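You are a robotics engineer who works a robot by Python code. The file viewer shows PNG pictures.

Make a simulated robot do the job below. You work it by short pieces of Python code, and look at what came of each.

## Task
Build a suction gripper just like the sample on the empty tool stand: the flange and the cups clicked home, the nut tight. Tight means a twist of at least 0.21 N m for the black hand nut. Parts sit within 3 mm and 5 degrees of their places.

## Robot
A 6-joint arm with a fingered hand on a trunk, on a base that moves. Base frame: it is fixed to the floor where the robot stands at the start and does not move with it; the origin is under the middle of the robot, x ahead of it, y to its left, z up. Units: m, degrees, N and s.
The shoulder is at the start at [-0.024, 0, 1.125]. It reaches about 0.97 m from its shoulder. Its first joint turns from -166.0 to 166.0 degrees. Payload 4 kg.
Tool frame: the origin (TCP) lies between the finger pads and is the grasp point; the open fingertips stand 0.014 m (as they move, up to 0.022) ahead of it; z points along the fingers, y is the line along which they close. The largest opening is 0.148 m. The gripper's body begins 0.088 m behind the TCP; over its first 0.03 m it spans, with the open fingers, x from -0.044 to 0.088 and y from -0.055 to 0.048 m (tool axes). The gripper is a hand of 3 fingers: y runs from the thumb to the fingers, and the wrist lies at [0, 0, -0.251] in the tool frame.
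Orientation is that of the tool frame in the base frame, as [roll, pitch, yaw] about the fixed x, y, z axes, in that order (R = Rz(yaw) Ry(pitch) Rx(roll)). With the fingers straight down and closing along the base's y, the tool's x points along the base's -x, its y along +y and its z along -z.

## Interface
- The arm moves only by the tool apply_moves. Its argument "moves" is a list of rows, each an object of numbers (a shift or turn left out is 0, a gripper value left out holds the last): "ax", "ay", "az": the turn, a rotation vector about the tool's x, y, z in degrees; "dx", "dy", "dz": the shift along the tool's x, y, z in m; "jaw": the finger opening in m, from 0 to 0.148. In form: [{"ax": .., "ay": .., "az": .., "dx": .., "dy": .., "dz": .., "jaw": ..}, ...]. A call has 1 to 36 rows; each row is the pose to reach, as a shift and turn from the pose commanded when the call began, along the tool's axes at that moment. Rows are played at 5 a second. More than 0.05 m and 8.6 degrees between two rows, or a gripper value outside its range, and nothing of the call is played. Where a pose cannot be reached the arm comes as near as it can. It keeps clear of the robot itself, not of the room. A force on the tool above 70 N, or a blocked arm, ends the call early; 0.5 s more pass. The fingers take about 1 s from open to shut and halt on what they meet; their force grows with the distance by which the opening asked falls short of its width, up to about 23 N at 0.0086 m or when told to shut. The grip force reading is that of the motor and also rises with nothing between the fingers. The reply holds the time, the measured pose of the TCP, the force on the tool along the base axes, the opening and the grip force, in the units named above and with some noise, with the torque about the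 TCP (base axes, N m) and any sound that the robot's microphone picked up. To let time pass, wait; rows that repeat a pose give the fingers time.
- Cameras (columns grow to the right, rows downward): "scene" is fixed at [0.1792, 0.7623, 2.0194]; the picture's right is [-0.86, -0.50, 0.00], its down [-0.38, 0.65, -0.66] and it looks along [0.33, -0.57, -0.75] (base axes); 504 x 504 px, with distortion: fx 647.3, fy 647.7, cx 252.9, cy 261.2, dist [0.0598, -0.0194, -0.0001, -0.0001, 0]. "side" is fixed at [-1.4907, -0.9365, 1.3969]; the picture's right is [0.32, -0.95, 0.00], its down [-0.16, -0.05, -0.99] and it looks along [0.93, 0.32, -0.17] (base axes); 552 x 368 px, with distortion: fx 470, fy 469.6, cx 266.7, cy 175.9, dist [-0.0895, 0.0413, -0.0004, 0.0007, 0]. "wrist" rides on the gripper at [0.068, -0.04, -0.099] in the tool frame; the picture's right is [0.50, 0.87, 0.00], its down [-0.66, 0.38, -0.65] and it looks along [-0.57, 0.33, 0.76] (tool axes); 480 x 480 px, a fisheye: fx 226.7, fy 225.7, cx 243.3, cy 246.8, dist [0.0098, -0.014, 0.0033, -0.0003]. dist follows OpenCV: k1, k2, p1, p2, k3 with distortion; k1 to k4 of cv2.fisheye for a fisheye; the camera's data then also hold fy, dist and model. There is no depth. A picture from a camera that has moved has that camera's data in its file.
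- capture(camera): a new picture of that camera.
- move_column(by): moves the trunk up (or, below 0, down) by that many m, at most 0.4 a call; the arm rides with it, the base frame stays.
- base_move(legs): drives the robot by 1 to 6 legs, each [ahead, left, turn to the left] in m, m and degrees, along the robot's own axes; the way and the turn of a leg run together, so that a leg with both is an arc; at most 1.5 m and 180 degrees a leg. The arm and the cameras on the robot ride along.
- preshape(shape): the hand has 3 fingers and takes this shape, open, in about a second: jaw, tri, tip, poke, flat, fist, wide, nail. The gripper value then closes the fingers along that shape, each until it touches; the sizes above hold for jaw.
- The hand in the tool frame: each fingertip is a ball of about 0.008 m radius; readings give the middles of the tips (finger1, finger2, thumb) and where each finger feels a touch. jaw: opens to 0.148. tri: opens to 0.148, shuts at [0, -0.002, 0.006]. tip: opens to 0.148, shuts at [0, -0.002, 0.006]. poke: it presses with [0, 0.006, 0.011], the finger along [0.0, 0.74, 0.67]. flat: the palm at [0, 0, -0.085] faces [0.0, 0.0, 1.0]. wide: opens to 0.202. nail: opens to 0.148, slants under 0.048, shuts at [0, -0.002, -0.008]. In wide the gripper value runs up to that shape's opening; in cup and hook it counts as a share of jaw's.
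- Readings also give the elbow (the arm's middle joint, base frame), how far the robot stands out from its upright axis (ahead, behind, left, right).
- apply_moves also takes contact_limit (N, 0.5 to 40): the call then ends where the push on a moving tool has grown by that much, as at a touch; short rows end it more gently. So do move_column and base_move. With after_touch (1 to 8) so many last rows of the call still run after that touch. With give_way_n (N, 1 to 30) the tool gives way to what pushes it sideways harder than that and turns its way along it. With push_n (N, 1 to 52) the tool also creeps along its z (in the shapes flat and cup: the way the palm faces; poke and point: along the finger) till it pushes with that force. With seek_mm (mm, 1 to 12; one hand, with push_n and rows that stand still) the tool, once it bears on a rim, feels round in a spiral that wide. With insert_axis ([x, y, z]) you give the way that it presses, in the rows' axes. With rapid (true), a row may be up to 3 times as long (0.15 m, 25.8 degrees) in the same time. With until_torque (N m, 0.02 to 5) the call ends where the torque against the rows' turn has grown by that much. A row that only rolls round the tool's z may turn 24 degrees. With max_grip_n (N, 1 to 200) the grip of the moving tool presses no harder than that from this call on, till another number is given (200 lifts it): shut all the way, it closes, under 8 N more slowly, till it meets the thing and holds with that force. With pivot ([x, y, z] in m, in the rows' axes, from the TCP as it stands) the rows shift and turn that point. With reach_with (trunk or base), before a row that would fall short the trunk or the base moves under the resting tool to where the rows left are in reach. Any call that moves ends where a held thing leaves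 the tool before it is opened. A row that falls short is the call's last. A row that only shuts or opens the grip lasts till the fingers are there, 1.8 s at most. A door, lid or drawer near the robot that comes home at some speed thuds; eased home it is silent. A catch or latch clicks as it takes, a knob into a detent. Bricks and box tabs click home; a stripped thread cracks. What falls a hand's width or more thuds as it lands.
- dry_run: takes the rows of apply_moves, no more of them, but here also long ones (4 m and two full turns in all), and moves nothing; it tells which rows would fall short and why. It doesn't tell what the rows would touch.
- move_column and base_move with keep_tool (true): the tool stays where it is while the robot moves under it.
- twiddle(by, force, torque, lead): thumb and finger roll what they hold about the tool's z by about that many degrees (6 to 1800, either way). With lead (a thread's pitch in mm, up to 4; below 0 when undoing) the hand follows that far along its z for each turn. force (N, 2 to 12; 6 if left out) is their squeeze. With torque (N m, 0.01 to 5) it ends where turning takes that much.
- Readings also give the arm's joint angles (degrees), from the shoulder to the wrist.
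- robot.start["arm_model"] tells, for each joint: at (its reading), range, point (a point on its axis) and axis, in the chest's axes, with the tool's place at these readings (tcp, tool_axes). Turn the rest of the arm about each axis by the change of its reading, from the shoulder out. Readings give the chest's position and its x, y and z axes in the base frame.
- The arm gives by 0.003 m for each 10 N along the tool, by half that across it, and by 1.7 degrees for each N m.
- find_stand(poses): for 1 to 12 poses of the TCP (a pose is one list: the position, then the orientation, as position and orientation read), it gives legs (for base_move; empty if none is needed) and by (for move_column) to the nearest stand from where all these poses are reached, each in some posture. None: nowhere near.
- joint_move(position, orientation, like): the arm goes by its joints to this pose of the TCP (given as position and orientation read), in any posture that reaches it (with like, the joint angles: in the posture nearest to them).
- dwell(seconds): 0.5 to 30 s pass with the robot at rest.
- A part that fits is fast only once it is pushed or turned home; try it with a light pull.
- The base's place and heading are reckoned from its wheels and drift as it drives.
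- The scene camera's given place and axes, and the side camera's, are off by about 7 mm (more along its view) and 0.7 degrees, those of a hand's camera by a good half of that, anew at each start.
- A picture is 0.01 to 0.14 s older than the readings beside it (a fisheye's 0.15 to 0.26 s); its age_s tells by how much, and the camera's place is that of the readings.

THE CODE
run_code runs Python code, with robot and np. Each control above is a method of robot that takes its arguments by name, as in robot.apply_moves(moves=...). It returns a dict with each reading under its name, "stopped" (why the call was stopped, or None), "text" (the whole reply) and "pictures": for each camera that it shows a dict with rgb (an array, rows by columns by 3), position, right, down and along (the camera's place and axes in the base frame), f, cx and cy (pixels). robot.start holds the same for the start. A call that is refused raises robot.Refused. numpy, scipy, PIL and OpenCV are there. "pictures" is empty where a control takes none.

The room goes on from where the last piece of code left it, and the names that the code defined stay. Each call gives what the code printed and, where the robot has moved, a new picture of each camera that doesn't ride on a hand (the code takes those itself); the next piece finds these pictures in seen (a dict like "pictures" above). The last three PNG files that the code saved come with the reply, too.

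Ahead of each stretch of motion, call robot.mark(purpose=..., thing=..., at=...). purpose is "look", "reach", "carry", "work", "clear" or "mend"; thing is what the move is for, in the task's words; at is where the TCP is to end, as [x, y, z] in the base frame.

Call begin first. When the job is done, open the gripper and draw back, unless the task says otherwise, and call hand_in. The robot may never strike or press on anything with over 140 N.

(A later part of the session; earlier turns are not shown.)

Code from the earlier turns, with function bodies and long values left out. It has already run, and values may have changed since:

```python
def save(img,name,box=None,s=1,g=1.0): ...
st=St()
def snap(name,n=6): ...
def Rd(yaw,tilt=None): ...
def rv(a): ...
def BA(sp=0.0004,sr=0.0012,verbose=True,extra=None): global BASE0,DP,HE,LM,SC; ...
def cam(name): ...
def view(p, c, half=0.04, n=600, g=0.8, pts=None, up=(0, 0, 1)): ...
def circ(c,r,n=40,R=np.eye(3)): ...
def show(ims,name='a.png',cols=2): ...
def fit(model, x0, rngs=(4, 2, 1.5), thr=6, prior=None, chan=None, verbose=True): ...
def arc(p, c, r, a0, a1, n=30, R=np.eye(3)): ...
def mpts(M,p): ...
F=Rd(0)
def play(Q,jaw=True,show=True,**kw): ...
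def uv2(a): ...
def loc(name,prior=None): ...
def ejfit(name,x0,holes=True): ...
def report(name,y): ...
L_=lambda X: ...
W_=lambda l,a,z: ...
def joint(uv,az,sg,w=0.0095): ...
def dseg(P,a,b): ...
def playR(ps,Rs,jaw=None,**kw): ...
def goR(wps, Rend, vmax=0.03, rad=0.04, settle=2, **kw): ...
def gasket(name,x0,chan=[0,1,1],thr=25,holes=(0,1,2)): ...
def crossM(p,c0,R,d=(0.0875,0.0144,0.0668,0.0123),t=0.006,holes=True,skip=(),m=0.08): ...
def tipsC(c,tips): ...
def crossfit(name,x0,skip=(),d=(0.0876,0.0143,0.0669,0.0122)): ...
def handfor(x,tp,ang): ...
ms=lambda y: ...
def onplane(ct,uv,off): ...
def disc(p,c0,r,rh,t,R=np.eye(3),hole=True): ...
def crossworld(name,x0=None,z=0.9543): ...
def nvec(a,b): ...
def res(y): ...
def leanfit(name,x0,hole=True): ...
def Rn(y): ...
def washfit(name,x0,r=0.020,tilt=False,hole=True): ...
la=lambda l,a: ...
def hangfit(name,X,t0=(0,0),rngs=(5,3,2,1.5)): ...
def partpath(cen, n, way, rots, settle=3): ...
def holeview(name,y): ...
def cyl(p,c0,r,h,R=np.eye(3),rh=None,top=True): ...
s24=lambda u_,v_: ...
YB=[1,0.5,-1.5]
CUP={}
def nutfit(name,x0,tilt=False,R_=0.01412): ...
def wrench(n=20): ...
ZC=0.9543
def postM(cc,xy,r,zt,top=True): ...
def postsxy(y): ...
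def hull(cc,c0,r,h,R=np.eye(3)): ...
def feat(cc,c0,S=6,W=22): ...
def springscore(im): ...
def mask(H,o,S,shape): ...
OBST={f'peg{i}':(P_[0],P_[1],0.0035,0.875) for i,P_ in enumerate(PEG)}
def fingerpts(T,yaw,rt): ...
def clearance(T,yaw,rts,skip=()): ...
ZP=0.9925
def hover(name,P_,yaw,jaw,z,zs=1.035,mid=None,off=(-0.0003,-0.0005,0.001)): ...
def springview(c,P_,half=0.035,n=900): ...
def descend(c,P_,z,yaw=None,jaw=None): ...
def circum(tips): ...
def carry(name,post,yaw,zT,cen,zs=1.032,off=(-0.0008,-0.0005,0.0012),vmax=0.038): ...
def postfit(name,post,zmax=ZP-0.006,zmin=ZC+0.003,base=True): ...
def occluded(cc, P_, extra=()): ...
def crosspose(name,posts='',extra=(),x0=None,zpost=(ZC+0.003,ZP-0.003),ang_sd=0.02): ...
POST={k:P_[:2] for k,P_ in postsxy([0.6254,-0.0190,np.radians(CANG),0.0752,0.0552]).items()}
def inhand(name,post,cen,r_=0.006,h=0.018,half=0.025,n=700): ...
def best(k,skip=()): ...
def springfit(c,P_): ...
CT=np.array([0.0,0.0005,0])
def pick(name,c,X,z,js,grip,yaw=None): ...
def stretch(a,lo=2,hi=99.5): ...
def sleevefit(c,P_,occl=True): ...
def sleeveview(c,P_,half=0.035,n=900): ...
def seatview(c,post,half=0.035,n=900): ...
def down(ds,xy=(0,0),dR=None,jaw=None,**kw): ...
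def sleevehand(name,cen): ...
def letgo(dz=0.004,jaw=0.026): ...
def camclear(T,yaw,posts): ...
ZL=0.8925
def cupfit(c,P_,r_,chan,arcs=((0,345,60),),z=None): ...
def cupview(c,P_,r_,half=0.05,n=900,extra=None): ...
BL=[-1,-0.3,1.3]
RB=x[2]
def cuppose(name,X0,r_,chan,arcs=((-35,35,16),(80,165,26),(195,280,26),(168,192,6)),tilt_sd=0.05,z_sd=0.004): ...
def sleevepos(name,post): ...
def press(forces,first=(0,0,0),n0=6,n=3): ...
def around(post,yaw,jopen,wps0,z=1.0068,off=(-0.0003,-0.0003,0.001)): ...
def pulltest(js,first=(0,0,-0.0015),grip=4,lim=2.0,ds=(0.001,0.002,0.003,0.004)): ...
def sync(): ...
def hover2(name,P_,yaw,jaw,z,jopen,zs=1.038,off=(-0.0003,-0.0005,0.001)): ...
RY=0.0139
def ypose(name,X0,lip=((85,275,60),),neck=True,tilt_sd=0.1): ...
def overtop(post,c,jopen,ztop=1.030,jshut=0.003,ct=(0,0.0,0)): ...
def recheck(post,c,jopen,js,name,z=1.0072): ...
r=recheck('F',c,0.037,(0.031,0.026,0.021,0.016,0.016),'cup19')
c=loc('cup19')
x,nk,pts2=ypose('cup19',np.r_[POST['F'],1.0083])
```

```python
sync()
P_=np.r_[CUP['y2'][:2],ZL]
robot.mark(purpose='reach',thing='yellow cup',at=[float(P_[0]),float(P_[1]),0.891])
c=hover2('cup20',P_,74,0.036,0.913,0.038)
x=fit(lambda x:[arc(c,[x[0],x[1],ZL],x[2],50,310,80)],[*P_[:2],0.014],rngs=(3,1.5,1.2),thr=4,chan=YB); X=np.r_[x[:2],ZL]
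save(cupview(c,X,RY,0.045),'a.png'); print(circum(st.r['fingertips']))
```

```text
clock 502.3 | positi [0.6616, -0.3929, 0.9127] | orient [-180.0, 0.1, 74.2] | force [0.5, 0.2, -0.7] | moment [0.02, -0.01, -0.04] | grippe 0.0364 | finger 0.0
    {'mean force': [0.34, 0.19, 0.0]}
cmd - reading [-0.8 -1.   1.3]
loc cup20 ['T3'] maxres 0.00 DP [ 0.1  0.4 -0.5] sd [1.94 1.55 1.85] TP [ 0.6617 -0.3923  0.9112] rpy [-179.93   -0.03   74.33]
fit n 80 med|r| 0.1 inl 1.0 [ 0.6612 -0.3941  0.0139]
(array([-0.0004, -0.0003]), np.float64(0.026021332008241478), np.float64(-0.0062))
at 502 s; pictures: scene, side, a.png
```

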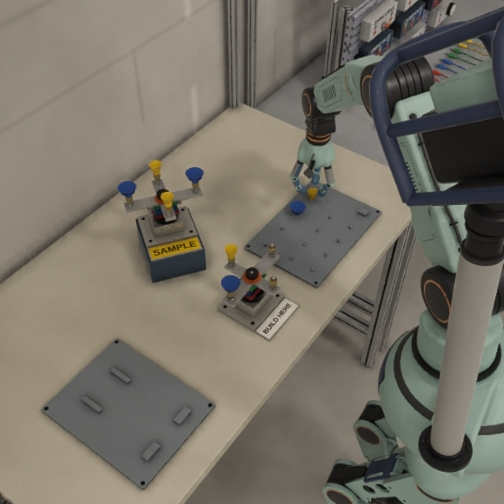

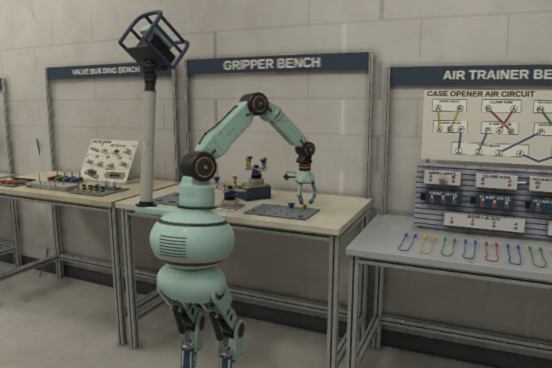

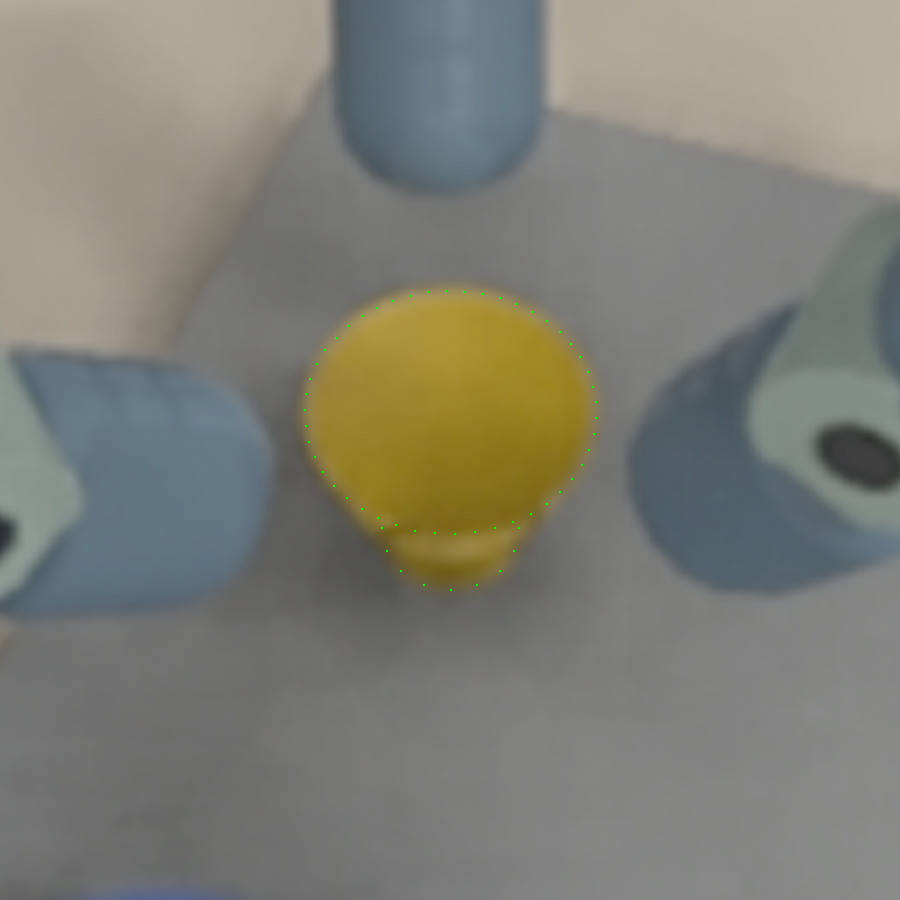

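```python
Xa=X+Rd(st.yaw)@F@(CT-np.array([-0.0002,0.0001,0]))
c,ok=pick('cup21',c,Xa,z=0.8915,js=(0.031,0.026,0.021,0.014,0.014,0.014),grip=5,yaw=None)
x,nk,pts=ypose('cup21',X+[0,0,0.001]); save(view(c,X-[0,0,0.008],0.03,900,0.6,pts),'a.png')
```

```text
clock 505.5 | positi [0.6603, -0.3959, 0.8928] | orient [-180.0, 0.1, 74.2] | force [0.2, -0.2, 0.1] | moment [-0.01, -0.02, 0.0] | grippe 0.0259 | finger 5.0
    {'mean force': [-0.04, -0.1, -0.14], 'touch': [[0.0107, 0.0069, 0.0032], [-0.0112, 0.0063, 0.0041], [-0.0002, -0.0144, 0.0037]]}
(array([0.0005, 0.0011]), np.float64(0.01868624209295392), np.float64(-0.0047))
loc cup21 ['T2', 'T3'] maxres 0.03 DP [-1.2 -1.  -1.4] sd [0.31 0.32 0.32] TP [ 0.6599 -0.3959  0.8907] rpy [179.96  -0.02  74.22]
fit n 81 med|r| 0.1 inl 0.96 [ 0.659  -0.3952  0.8927  0.0196 -0.0051]
lip [ 0.659  -0.3952  0.8927] tilt [ 1.13 -0.29] lip in tool [0.41 1.14 2.02] neck [ 0.6591 -0.3947  0.8687] neck in tool [  0.89   1.17 -21.97]
at 506 s; pictures: scene, side, a.png
```

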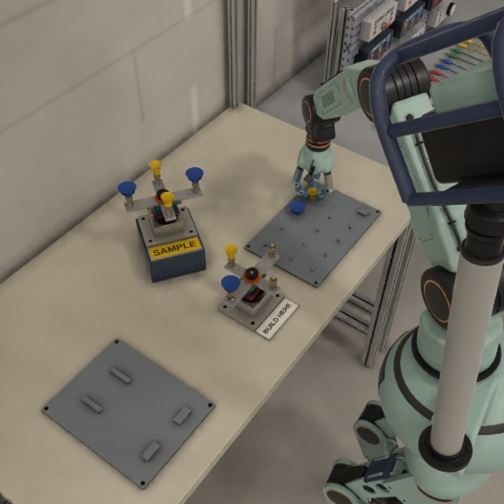

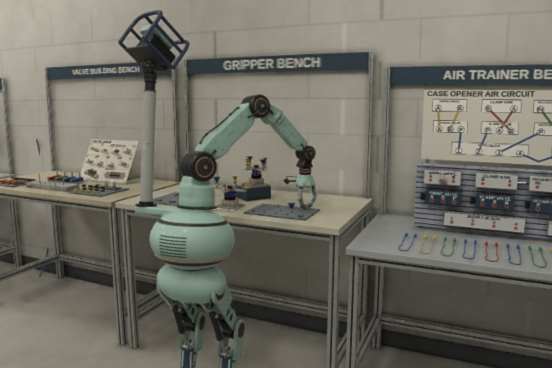

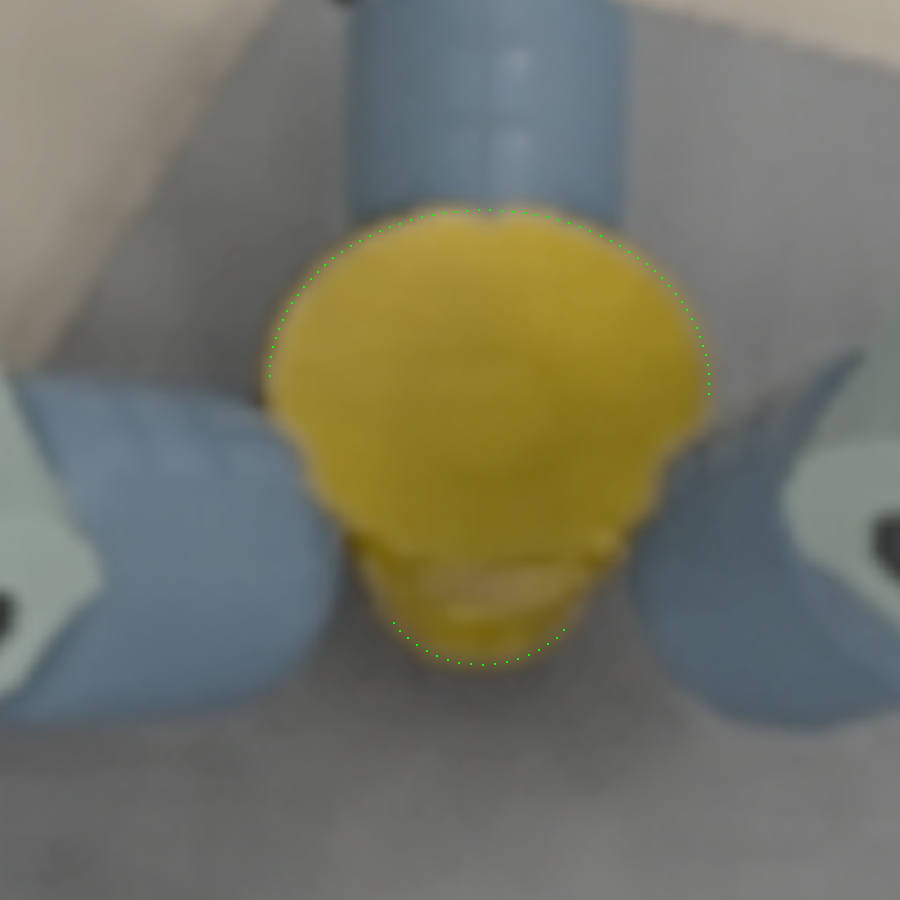

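```python
del OBST['y2']
cen=np.array([0.0007,0.0011,0.0017]); POST['N']=np.array([0.5705,-0.0143])
zT=ZP+0.003+0.024-cen[2]
robot.mark(purpose='carry',thing='yellow cup',at=[float(POST['N'][0]),float(POST['N'][1]),float(zT-0.009)])
c=carry('cup22','N',80,zT,cen,zs=1.040,off=(-0.0003,0.0,0.0012))
cw=c['TP']+c['TR']@F@cen
y,PP,pts=crosspose('cup22','',extra=[(cw,0.018),(np.r_[POST['L'],1.008],0.022),(np.r_[POST['F'],1.003],0.018)]); print(PP['N'])
x,nk,pts2=ypose('cup22',cw)
sx,pts3=sleevepos('cup22','N')
show([view(c,np.r_[POST['N'],1.0],0.035,700,0.6,np.vstack([pts2,pts3])),view(c,np.r_[0.60,-0.02,ZC],0.09,700,0.6,pts)])
```

```text
clock 509.6 | positi [0.5709, -0.0152, 1.019] | orient [-179.7, 0.0, 79.7] | force [-1.1, -0.2, -0.4] | moment [-0.04, -0.02, 0.0] | grippe 0.0261 | finger 4.6
    {'mean force': [-0.06, -0.17, -0.06], 'touch': [[0.0119, 0.0063, 0.0032], [-0.01, 0.0048, 0.0042], [-0.0005, -0.0138, 0.0041]]}
loc cup22 ['Bb', 'Sb', 'T1'] maxres 0.28 DP [-1.2 -0.3 -1.4] sd [0.32 0.37 0.82] TP [ 0.5712 -0.0153  1.0183] rpy [-179.89   -0.16   79.82]
fit n 55 med|r| 0.19 inl 0.84 [ 0.6256 -0.0179  1.4666]
cross [0.21 0.87] 84.03
[ 0.5707 -0.0122]
fit n 81 med|r| 0.13 inl 1.0 [ 0.5704 -0.0149  1.0199  0.0134 -0.001 ]
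lip [ 0.5704 -0.0149  1.0199] tilt [ 0.77 -0.05] lip in tool [0.23 0.93 1.53] neck [ 0.5704 -0.0146  0.9959] neck in tool [  0.49   0.92 -22.47]
fit n 34 med|r| 0.15 inl 0.91 [ 0.5708 -0.0135]
at 510 s; pictures: scene, side, a.png
```

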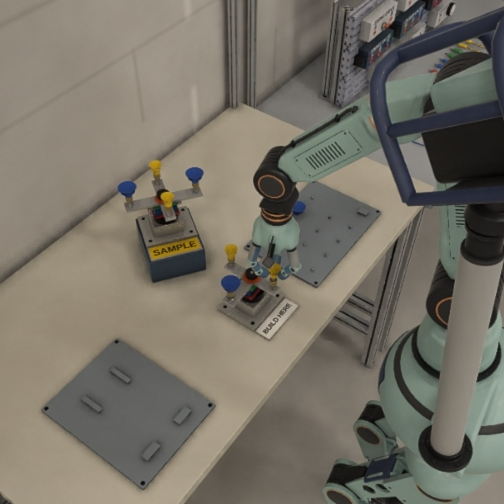

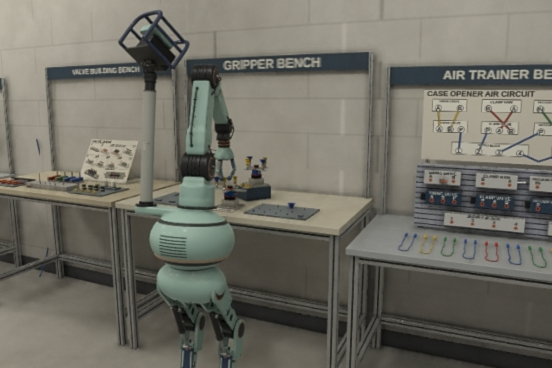

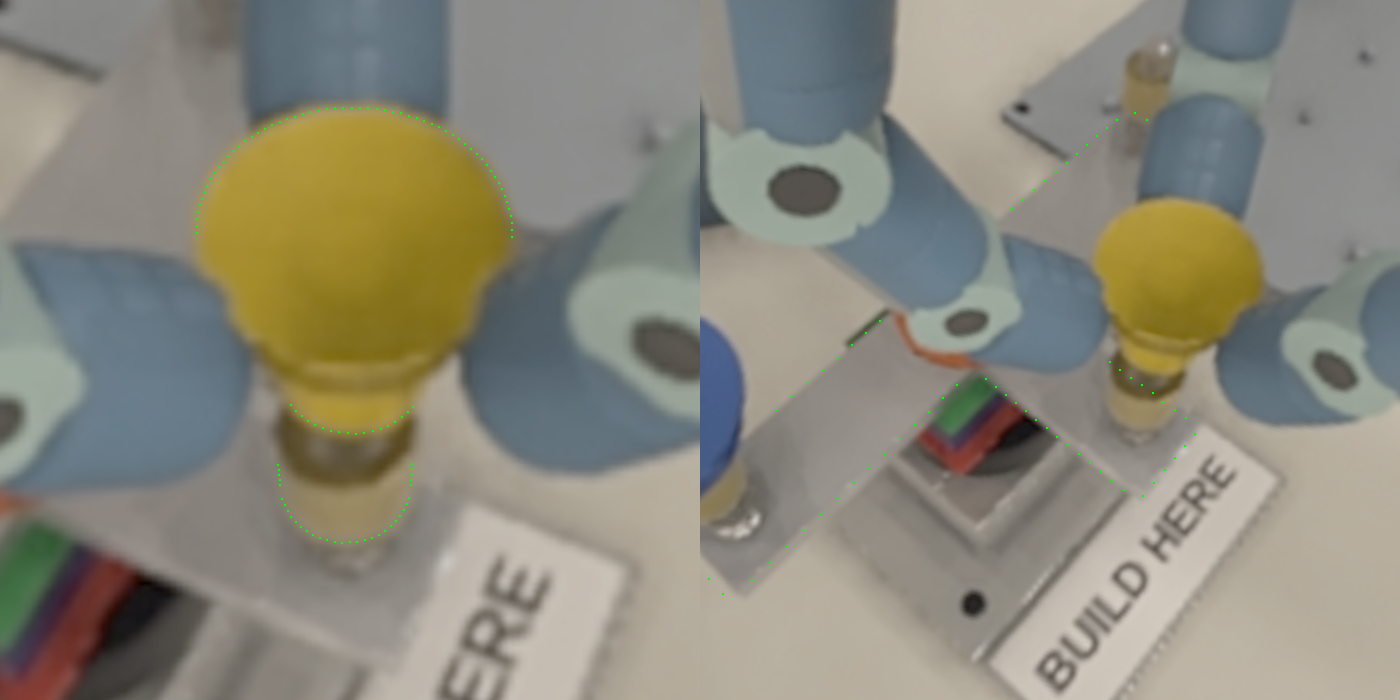

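```python
POST['N']=np.array([0.5707,-0.0134])
robot.mark(purpose='work',thing='yellow cup',at=[float(POST['N'][0]),float(POST['N'][1]),1.009])
r=down([0.0003,0.0015,0.0035,0.0055,0.0075,0.009,0.0098],(0.0004,0.0014),contact_limit=3)
p=snap('cup23',8); c=loc('cup23'); cw=c['TP']+c['TR']@F@cen
x,nk,pts2=ypose('cup23',cw); sx,pts3=sleevepos('cup23','N')
save(view(c,np.r_[POST['N'],0.995],0.03,900,0.6,np.vstack([pts2,pts3])),'a.png')
```

```text
clock 511.4 | positi [0.5715, -0.0148, 1.0088] | orient [-179.9, 0.0, 79.9] | force [0.1, 0.3, -0.4] | moment [0.01, -0.03, 0.0] | grippe 0.0238 | finger 5.1
    {'touch': [[0.0097, 0.0062, 0.0027], [-0.0101, 0.0046, 0.0032], [-0.0005, -0.0135, 0.0034]]}
loc cup23 ['Bb', 'Sa', 'Sb'] maxres 0.09 DP [-0.4  0.3  0.2] sd [0.28 0.4  0.78] TP [ 0.5722 -0.0134  1.0096] rpy [-179.83   -0.04   79.8 ]
fit n 78 med|r| 0.11 inl 0.99 [ 0.5704 -0.0129  1.015  -0.0038 -0.0192]
lip [ 0.5704 -0.0129  1.015 ] tilt [-0.22 -1.1 ] lip in tool [0.21 1.83 5.35] neck [ 0.5709 -0.013   0.991 ] neck in tool [  0.18   1.28 -18.64]
fit n 34 med|r| 0.19 inl 0.85 [ 0.5706 -0.0136]
at 511 s; pictures: scene, side, a.png
```

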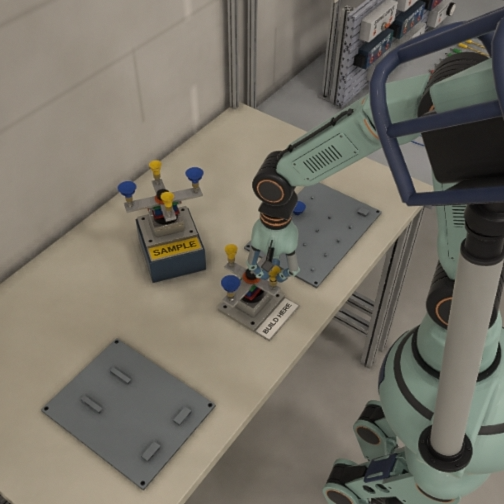

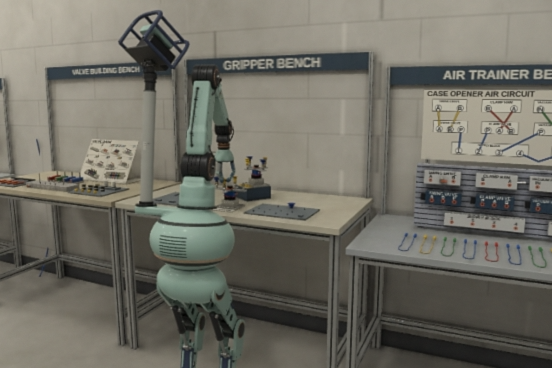

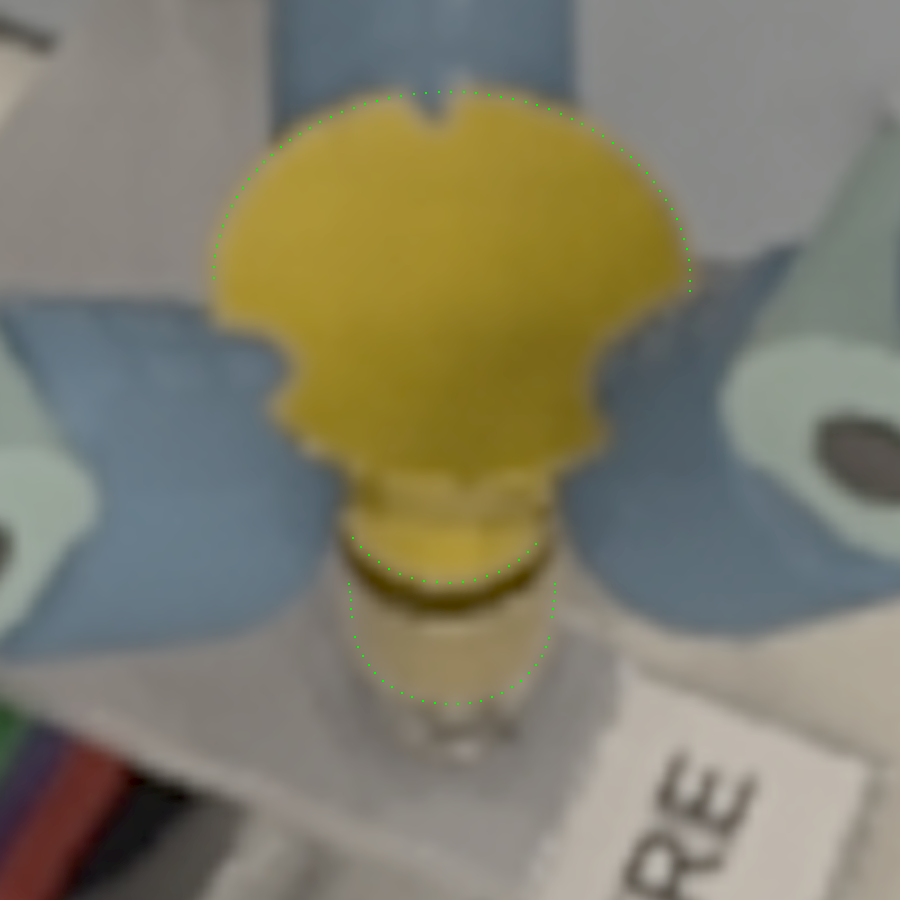

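```python
def overtop2(post,c,jopen,ztop=1.033,jshut=0.003,sink=0.0025,dxy=(0,0)):
    p0=st.cmd[0].copy(); y0=st.yaw; off=p0-c['TP']; w=st.r['gripper_width']
    T=np.r_[POST[post],ztop]+off; p1=p0+[dxy[0],dxy[1],-sink]; dz=T[2]-p1[2]
    Q=np.array([[*(0.3*p0+0.7*p1),y0,st.jaw],[*p1,y0,w+0.004],[*p1,y0,w+0.009],[*(p1+[0,0,0.002]),y0,jopen],[*(p1+[0,0,0.5*dz]),y0,jopen],[*(p1+[0,0,0.92*dz]),y0,jopen],[*T,y0,jopen-0.010],[*T,y0,(jopen+jshut)/2-0.006],[*T,y0,jshut],[*T,y0,jshut]])
    return play(Q)
robot.mark(purpose='work',thing='yellow cup',at=[float(POST['N'][0]),float(POST['N'][1]),1.022])
r=overtop2('N',c,0.038)
p=snap('cup24',8); c=loc('cup24'); print(circum(r['fingertips']))
save(view(c,np.r_[POST['N'],1.003],0.035,900,0.6,circ(np.r_[POST['N'],1.0110],RY,48)),'a.png')
```

```text
clock 516.0 | positi [0.5695, -0.0138, 1.0333] | orient [-179.8, 0.0, 79.9] | force [1.0, 0.8, -0.4] | moment [-0.01, 0.02, -0.04] | grippe 0.0033 | finger 0.1
    {'mean force': [-0.01, -0.02, -0.17]}
loc cup24 ['Bb', 'Sa', 'Sb', 'Sd', 'T1'] maxres 0.18 DP [-1.  -0.4 -0.6] sd [0.31 0.36 0.7 ] TP [ 0.5708 -0.0136  1.0321] rpy [-179.92   -0.05   79.8 ]
(array([-0.0004, -0.0005]), np.float64(0.009404540827729426), np.float64(-0.006033333333333332))
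at 516 s; pictures: scene, side, a.png
```

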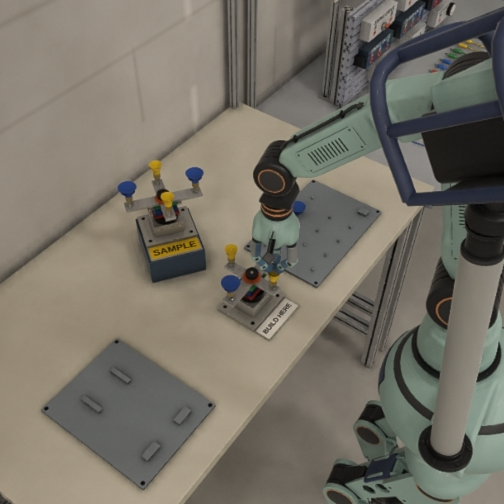

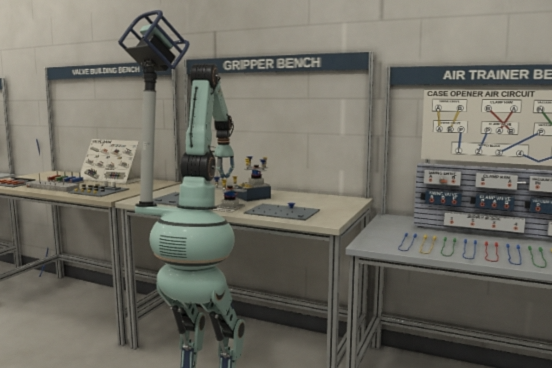

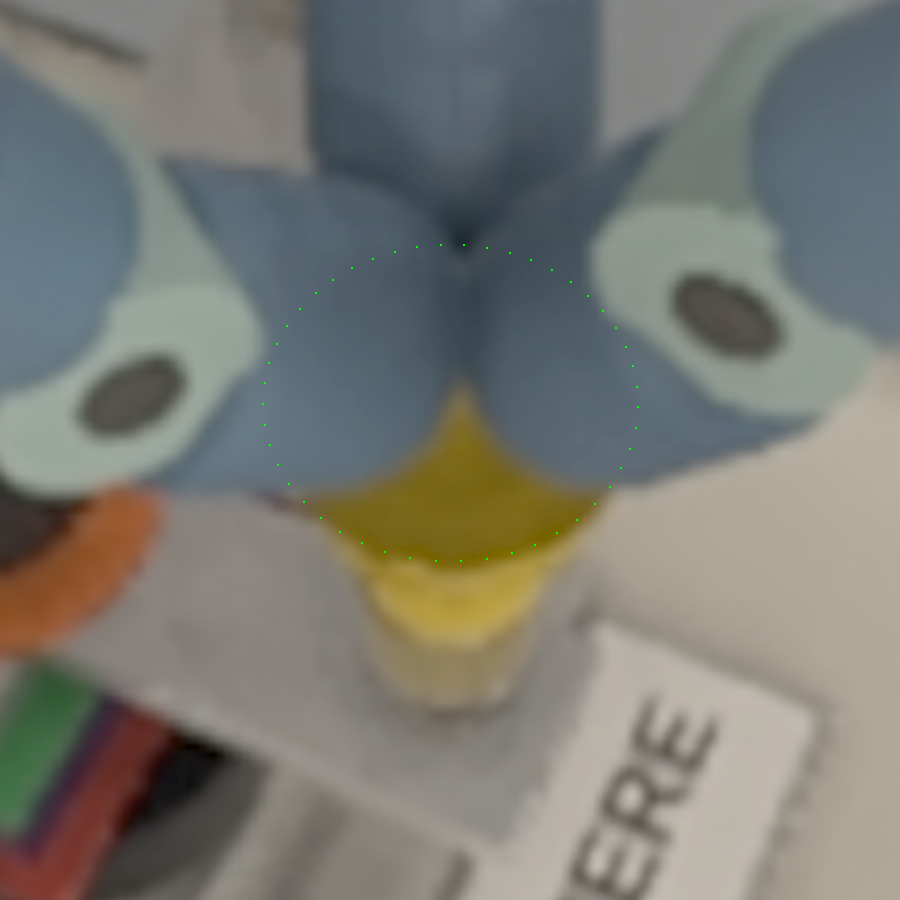

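```python
r=press((3,4.5,6,7.5),first=(0.0,0.0003,-0.006),n0=5,n=2)
p=snap('cup25',8); c=loc('cup25')
save(view(c,np.r_[POST['N'],1.003],0.035,900,0.6,circ(np.r_[POST['N'],1.0083],RY,48)),'a.png')
```

```text
3 N: 517.2 [0.5708, -0.014, 1.0241] [0.5, 0.4, 2.6] [0.1, -0.08, 1.09] None None
4.5 N: 517.8 [0.5706, -0.0141, 1.0231] [0.4, 0.1, 3.5] [0.35, -0.38, 2.99] snap None
PICTURE CHANGED during capture 28.481481481481467
loc cup25 ['Bb', 'Sa', 'Sb', 'Sd', 'T1'] maxres 0.14 DP [1.3 0.5 0.8] sd [0.29 0.35 0.7 ] TP [ 0.571  -0.0137  1.0234] rpy [-179.87   -0.01   79.8 ]
at 518 s; pictures: scene, side, a.png
```

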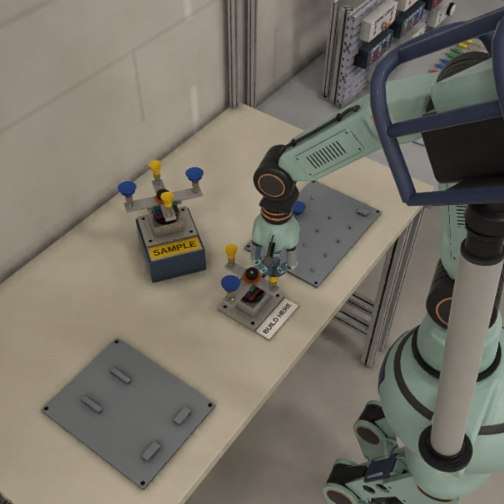

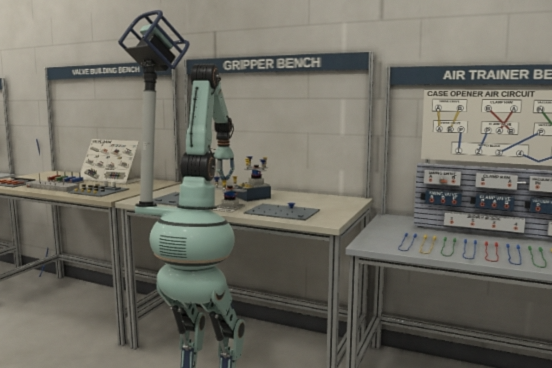

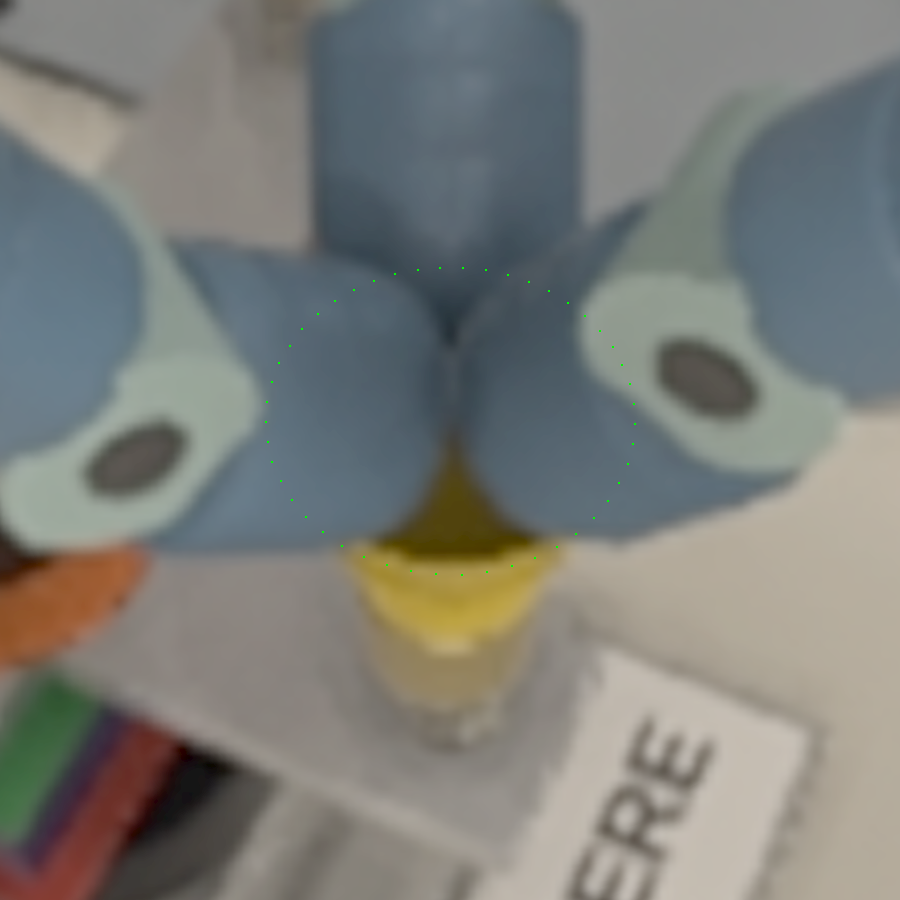

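```python
robot.mark(purpose='work',thing='yellow cup',at=[float(POST['N'][0]),float(POST['N'][1]),1.008])
POST['N']=np.array([0.5707,-0.0138])
r=recheck('N',c,0.037,(0.031,0.026,0.021,0.016,0.016),'cup26')
p=snap('cup26',8); c=loc('cup26'); x,nk,pts2=ypose('cup26',np.r_[POST['N'],1.0083])
save(view(c,np.r_[POST['N'],0.995],0.03,900,0.6,pts2),'a.png')
```

```text
clock 521.7 | positi [0.5709, -0.0144, 1.0071] | orient [-179.9, 0.0, 79.9] | force [1.0, -1.5, -0.1] | moment [0.01, -0.02, -0.01] | grippe 0.0291 | finger 4.2
    {'mean force': [0.64, -0.29, 0.01], 'touch': [[0.011, 0.006, 0.0028], [-0.012, 0.006, 0.0029], [-0.0002, -0.0136, 0.0019]]}
clock 523.0 | positi [0.5717, -0.0133, 1.0074] | orient [-179.8, 0.0, 79.9] | force [1.3, -0.1, -0.5] | moment [-0.04, 0.03, 0.0] | grippe 0.0291 | finger 3.8
    {'touch': [[0.0107, 0.0067, 0.0029], [-0.0118, 0.0058, 0.0033], [-0.0001, -0.0138, 0.0028]]}
   STOP: stopped in row 4: the force on the tool changed by as much as was asked; the commanded pose now lies on the row's line, as far along as the tool got
loc cup26 ['Bb', 'Sa', 'Sb', 'T1'] maxres 0.71 DP [-0.4 -0.6 -0.6] sd [0.28 0.33 0.8 ] TP [ 0.5707 -0.0137  1.0064] rpy [-179.94   -0.1    79.75]
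fit n 81 med|r| 0.1 inl 1.0 [ 0.5707 -0.0141  1.0085  0.0232  0.0123]
lip [ 0.5707 -0.0141  1.0085] tilt [1.33 0.7 ] lip in tool [-0.4  -0.04  2.09] neck [ 0.5704 -0.0136  0.9845] neck in tool [  0.06   0.32 -21.9 ]
at 523 s; pictures: scene, side, a.png
```

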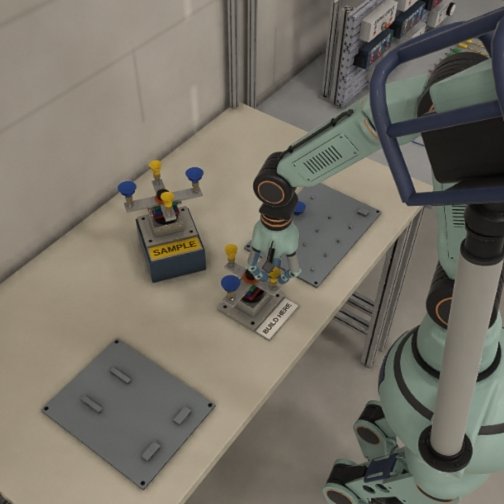

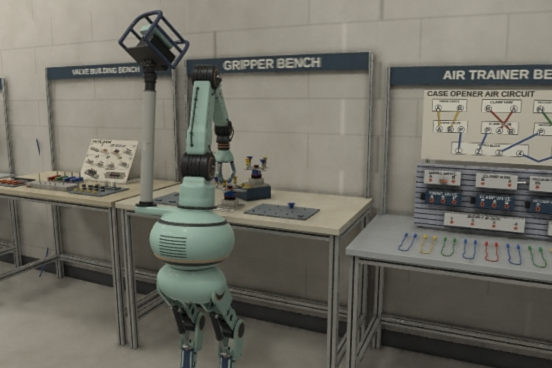

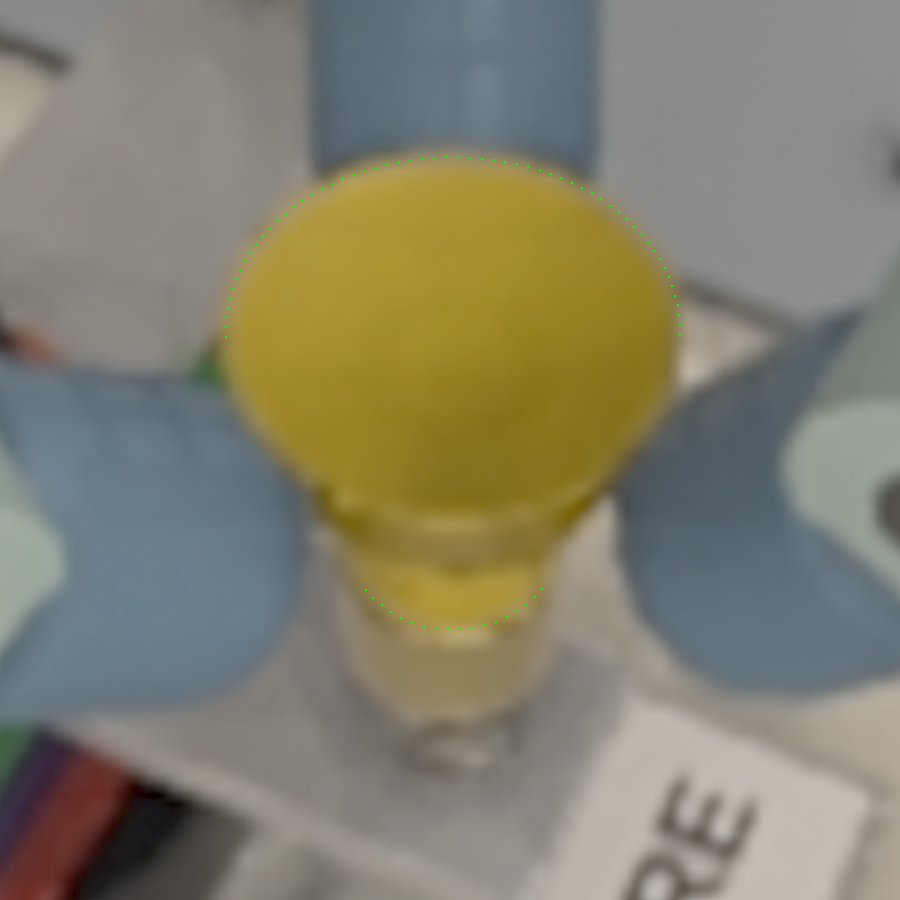

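```python
sync()
P_=np.r_[CUP['b2'][:2],ZL]
robot.mark(purpose='reach',thing='blue cup',at=[float(P_[0]),float(P_[1]),0.891])
c=hover2('cup27',P_,68,0.048,0.913,0.039)
X=cupfit(c,P_,RB,BL,arcs=((35,325,80),)); save(cupview(c,X,RB,0.045),'a.png'); print(circum(st.r['fingertips']))
```

```text
clock 526.4 | positi [0.6683, -0.3262, 0.914] | orient [179.9, 0.1, 68.0] | force [0.3, 0.0, 0.3] | moment [0.0, 0.05, -0.01] | grippe 0.0468 | finger 0.0
    {'mean force': [0.32, -0.24, -0.38]}
cmd - reading [0.4 1.1 0. ]
no landmarks in cup27
fit n 80 med|r| 0.2 inl 0.95 [ 0.6679 -0.3263]
cup seen - start [-1.22 -1.15]
(array([-0.0002,  0.0004]), np.float64(0.03168333710127638), np.float64(-0.005633333333333334))
at 526 s; pictures: scene, side, a.png
```

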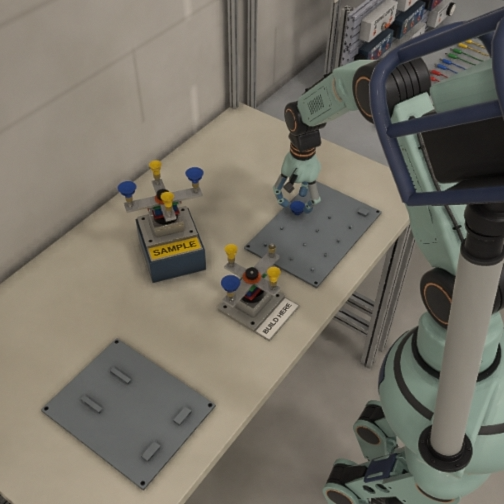

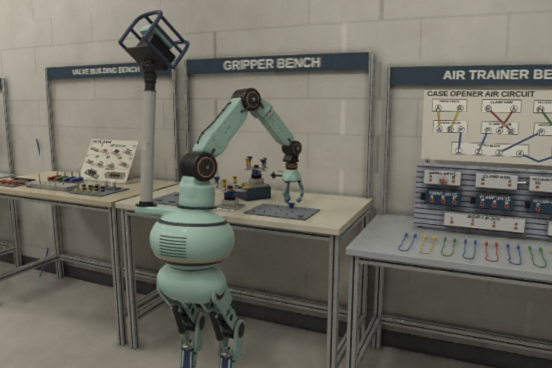

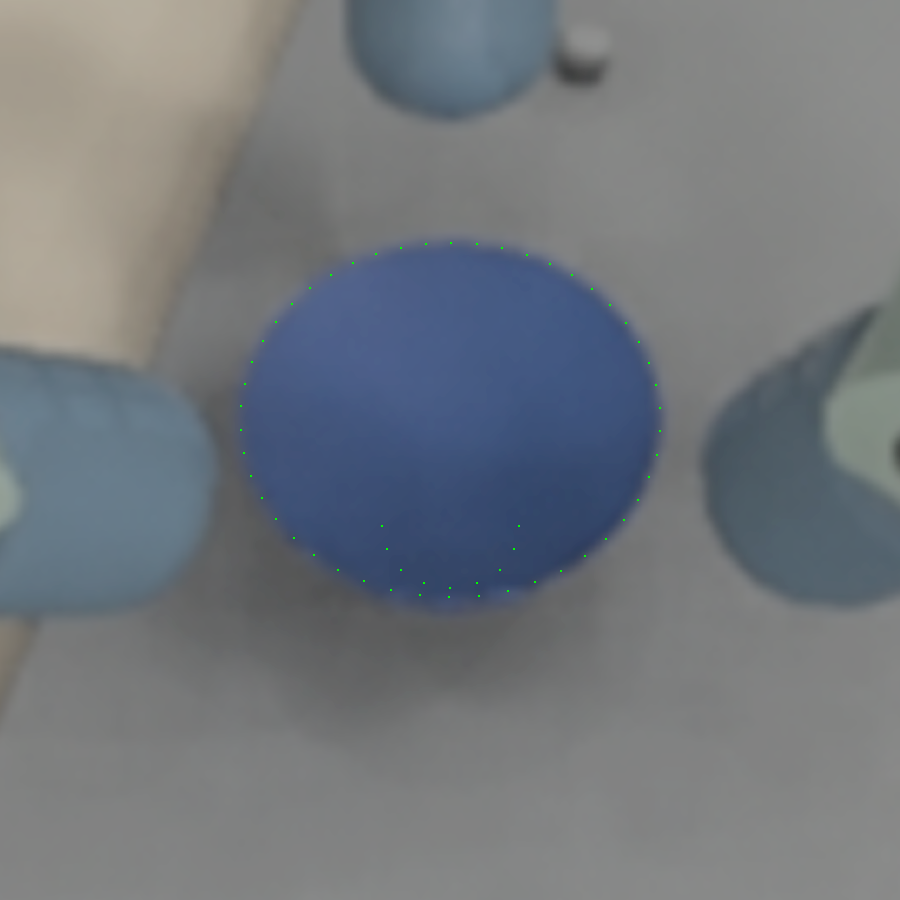

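```python
x,_=cuppose('cup27',X,RB,BL,arcs=((35,325,80),),tilt_sd=0.003)
Xa=np.r_[x[:2],ZL]+Rd(st.yaw)@F@(CT-np.array([-0.0003,0.0001,0]))
c,ok=pick('cup28',c,Xa,z=x[2]-0.0008,js=(0.043,0.038,0.033,0.027,0.027,0.027),grip=5,yaw=None)
x,pts=cuppose('cup28',x[:3]+[0,0,0.001],RB,BL,arcs=((85,275,70),),tilt_sd=0.01)
x,pts=cuppose('cup28',x[:3],RB,[0,0.3,1],arcs=((-35,35,16),(80,165,26),(195,280,26)))
save(view(c,X-[0,0,0.005],0.035,900,0.6,pts),'a.png')
```

```text
fit n 83 med|r| 0.1 inl 0.98 [ 0.6679 -0.3257  0.8933 -0.0004  0.0009]
lip [ 0.6679 -0.3257  0.8933] tilt [-0.02  0.05] in tool [  0.03  -0.15 -20.94] neck [ 0.6678 -0.3257  0.8693]
clock 529.8 | positi [0.6686, -0.3253, 0.892] | orient [179.9, 0.1, 68.0] | force [0.5, 0.5, -0.6] | moment [-0.02, 0.03, -0.02] | grippe 0.0252 | finger 2.2
    {'mean force': [-0.06, -0.13, -0.04], 'touch': [[0.0109, 0.0046, -0.0006], [-0.0098, 0.0063, -0.0018], [0.0012, -0.0153, -0.0007]]}
(array([-0.0005,  0.0016]), np.float64(0.016508263439393427), np.float64(-0.0044))
loc cup28 ['T3'] maxres 0.00 DP [ 0.7  0.2 -1.3] sd [1.88 2.09 1.43] TP [ 0.6687 -0.3258  0.8897] rpy [179.88   0.12  68.12]
fit n 20 med|r| 0.26 inl 0.65 [ 0.6708 -0.3424  0.8923 -0.0008 -0.0011]
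lip [ 0.6708 -0.3424  0.8923] tilt [-0.04 -0.06] in tool [-14.7   -8.17   2.6 ] neck [ 0.6708 -0.3425  0.8683]
fit n 30 med|r| 0.21 inl 0.77 [ 0.6682 -0.3251  0.9059 -0.0116 -0.0317]
lip [ 0.6682 -0.3251  0.9059] tilt [-0.67 -1.81] in tool [ 0.47  0.62 16.21] neck [ 0.669  -0.3253  0.8819]
at 530 s; pictures: scene, side, a.png
```

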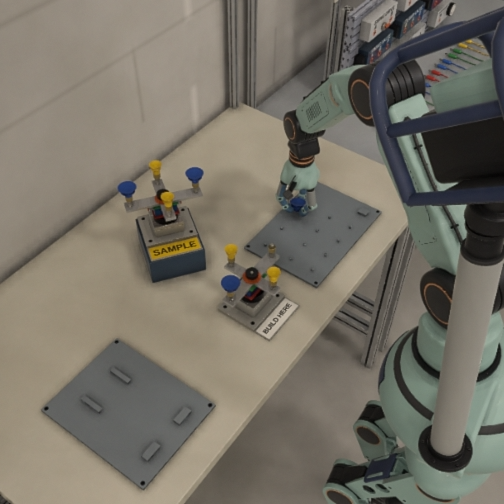

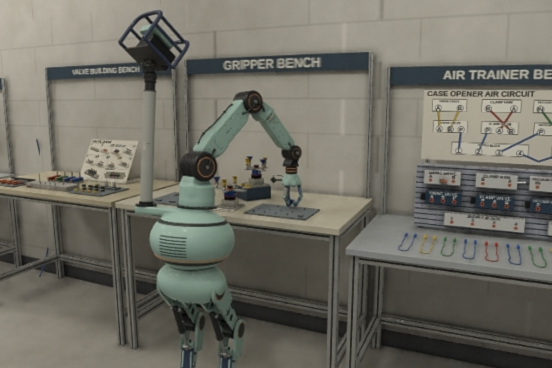

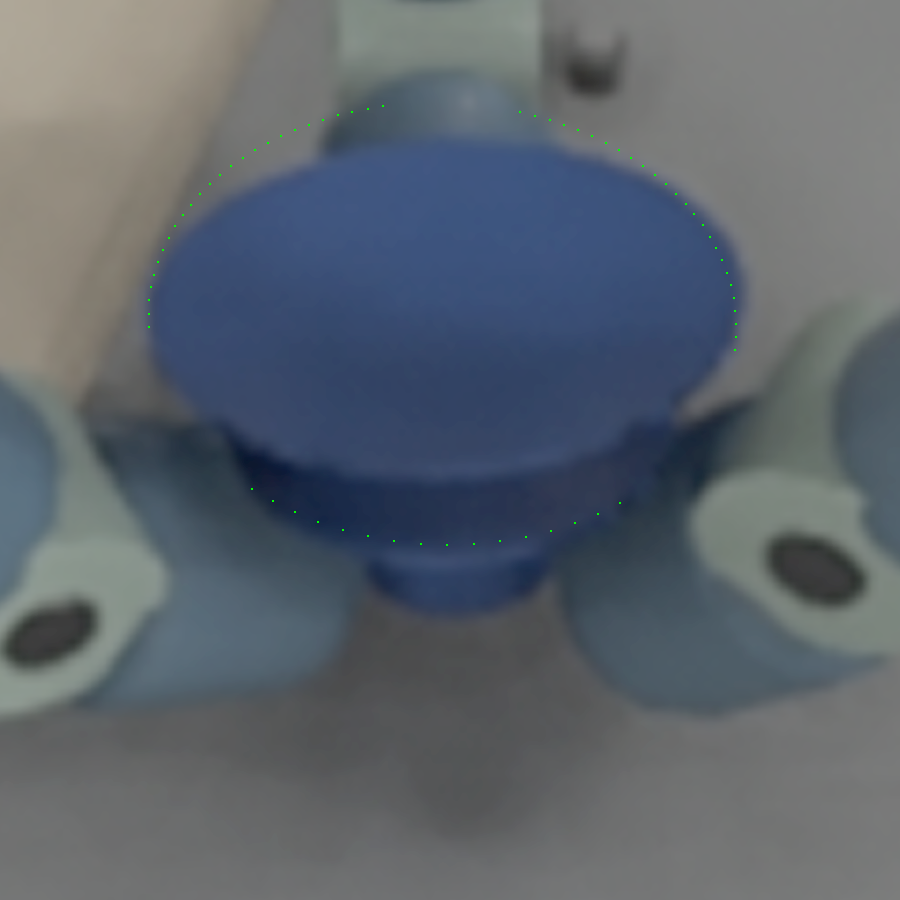

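```python
p=snap('cup29',12); DP['cup29']=DP['cup28'].copy(); c=cam('cup29')
def bpose(name,x0,lip=((70,290,70),(-50,50,26)),neck=((-60,60,20),),rngs=(3,2,1.5,1.2)):
    c=cam(name)
    def mod(x):
        R_=rv([x[3],x[4],0]); M=[arc(c,x[:3],RB,*lip[0],R_)+(BL,)]+[arc(c,x[:3],RB,*a,R_)+([0.3,0.4,0.3],) for a in lip[1:]]
        M+=[arc(c,x[:3]-0.024*R_[:,2],0.0075,*a,R_)+(BL,) for a in neck]
        return M
    x=fit(mod,x0,rngs=rngs,thr=2)
    R_=rv([x[3],x[4],0]); nk=x[:3]-R_[:,2]*0.024
    print('lip',x[:3].round(4),'tilt',np.degrees(x[3:]).round(2),'lip in tool',(F@c['TR'].T@(x[:3]-c['TP'])*1e3).round(2),'neck',nk.round(4),'neck in tool',(F@c['TR'].T@(nk-c['TP'])*1e3).round(2),'axis in tool',(F@c['TR'].T@R_[:,2]).round(3))
    return x,nk,mpts(mod(x),c)
u=uv2(68+30); tl=np.cross([0,0,1],-u)*np.radians(15)
x,nk,pts=bpose('cup29',np.r_[0.6682,-0.3265,0.9045,tl[:2]],rngs=(6,4,2,1.5,1.2))
save(stretch(view(c,np.r_[X[:2],0.895],0.03,1000,0.6,pts),0.5,99.8),'a.png')
```

```text
fit n 110 med|r| 0.1 inl 0.95 [ 0.6681 -0.3245  0.9079  0.2155  0.069 ]
lip [ 0.6681 -0.3245  0.9079] tilt [12.35  3.96] lip in tool [ 0.9   0.94 18.18] neck [ 0.6665 -0.3194  0.8845] neck in tool [ 5.1   4.42 -5.19] axis in tool [-0.175 -0.145  0.974]
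at 530 s; pictures: a.png
```

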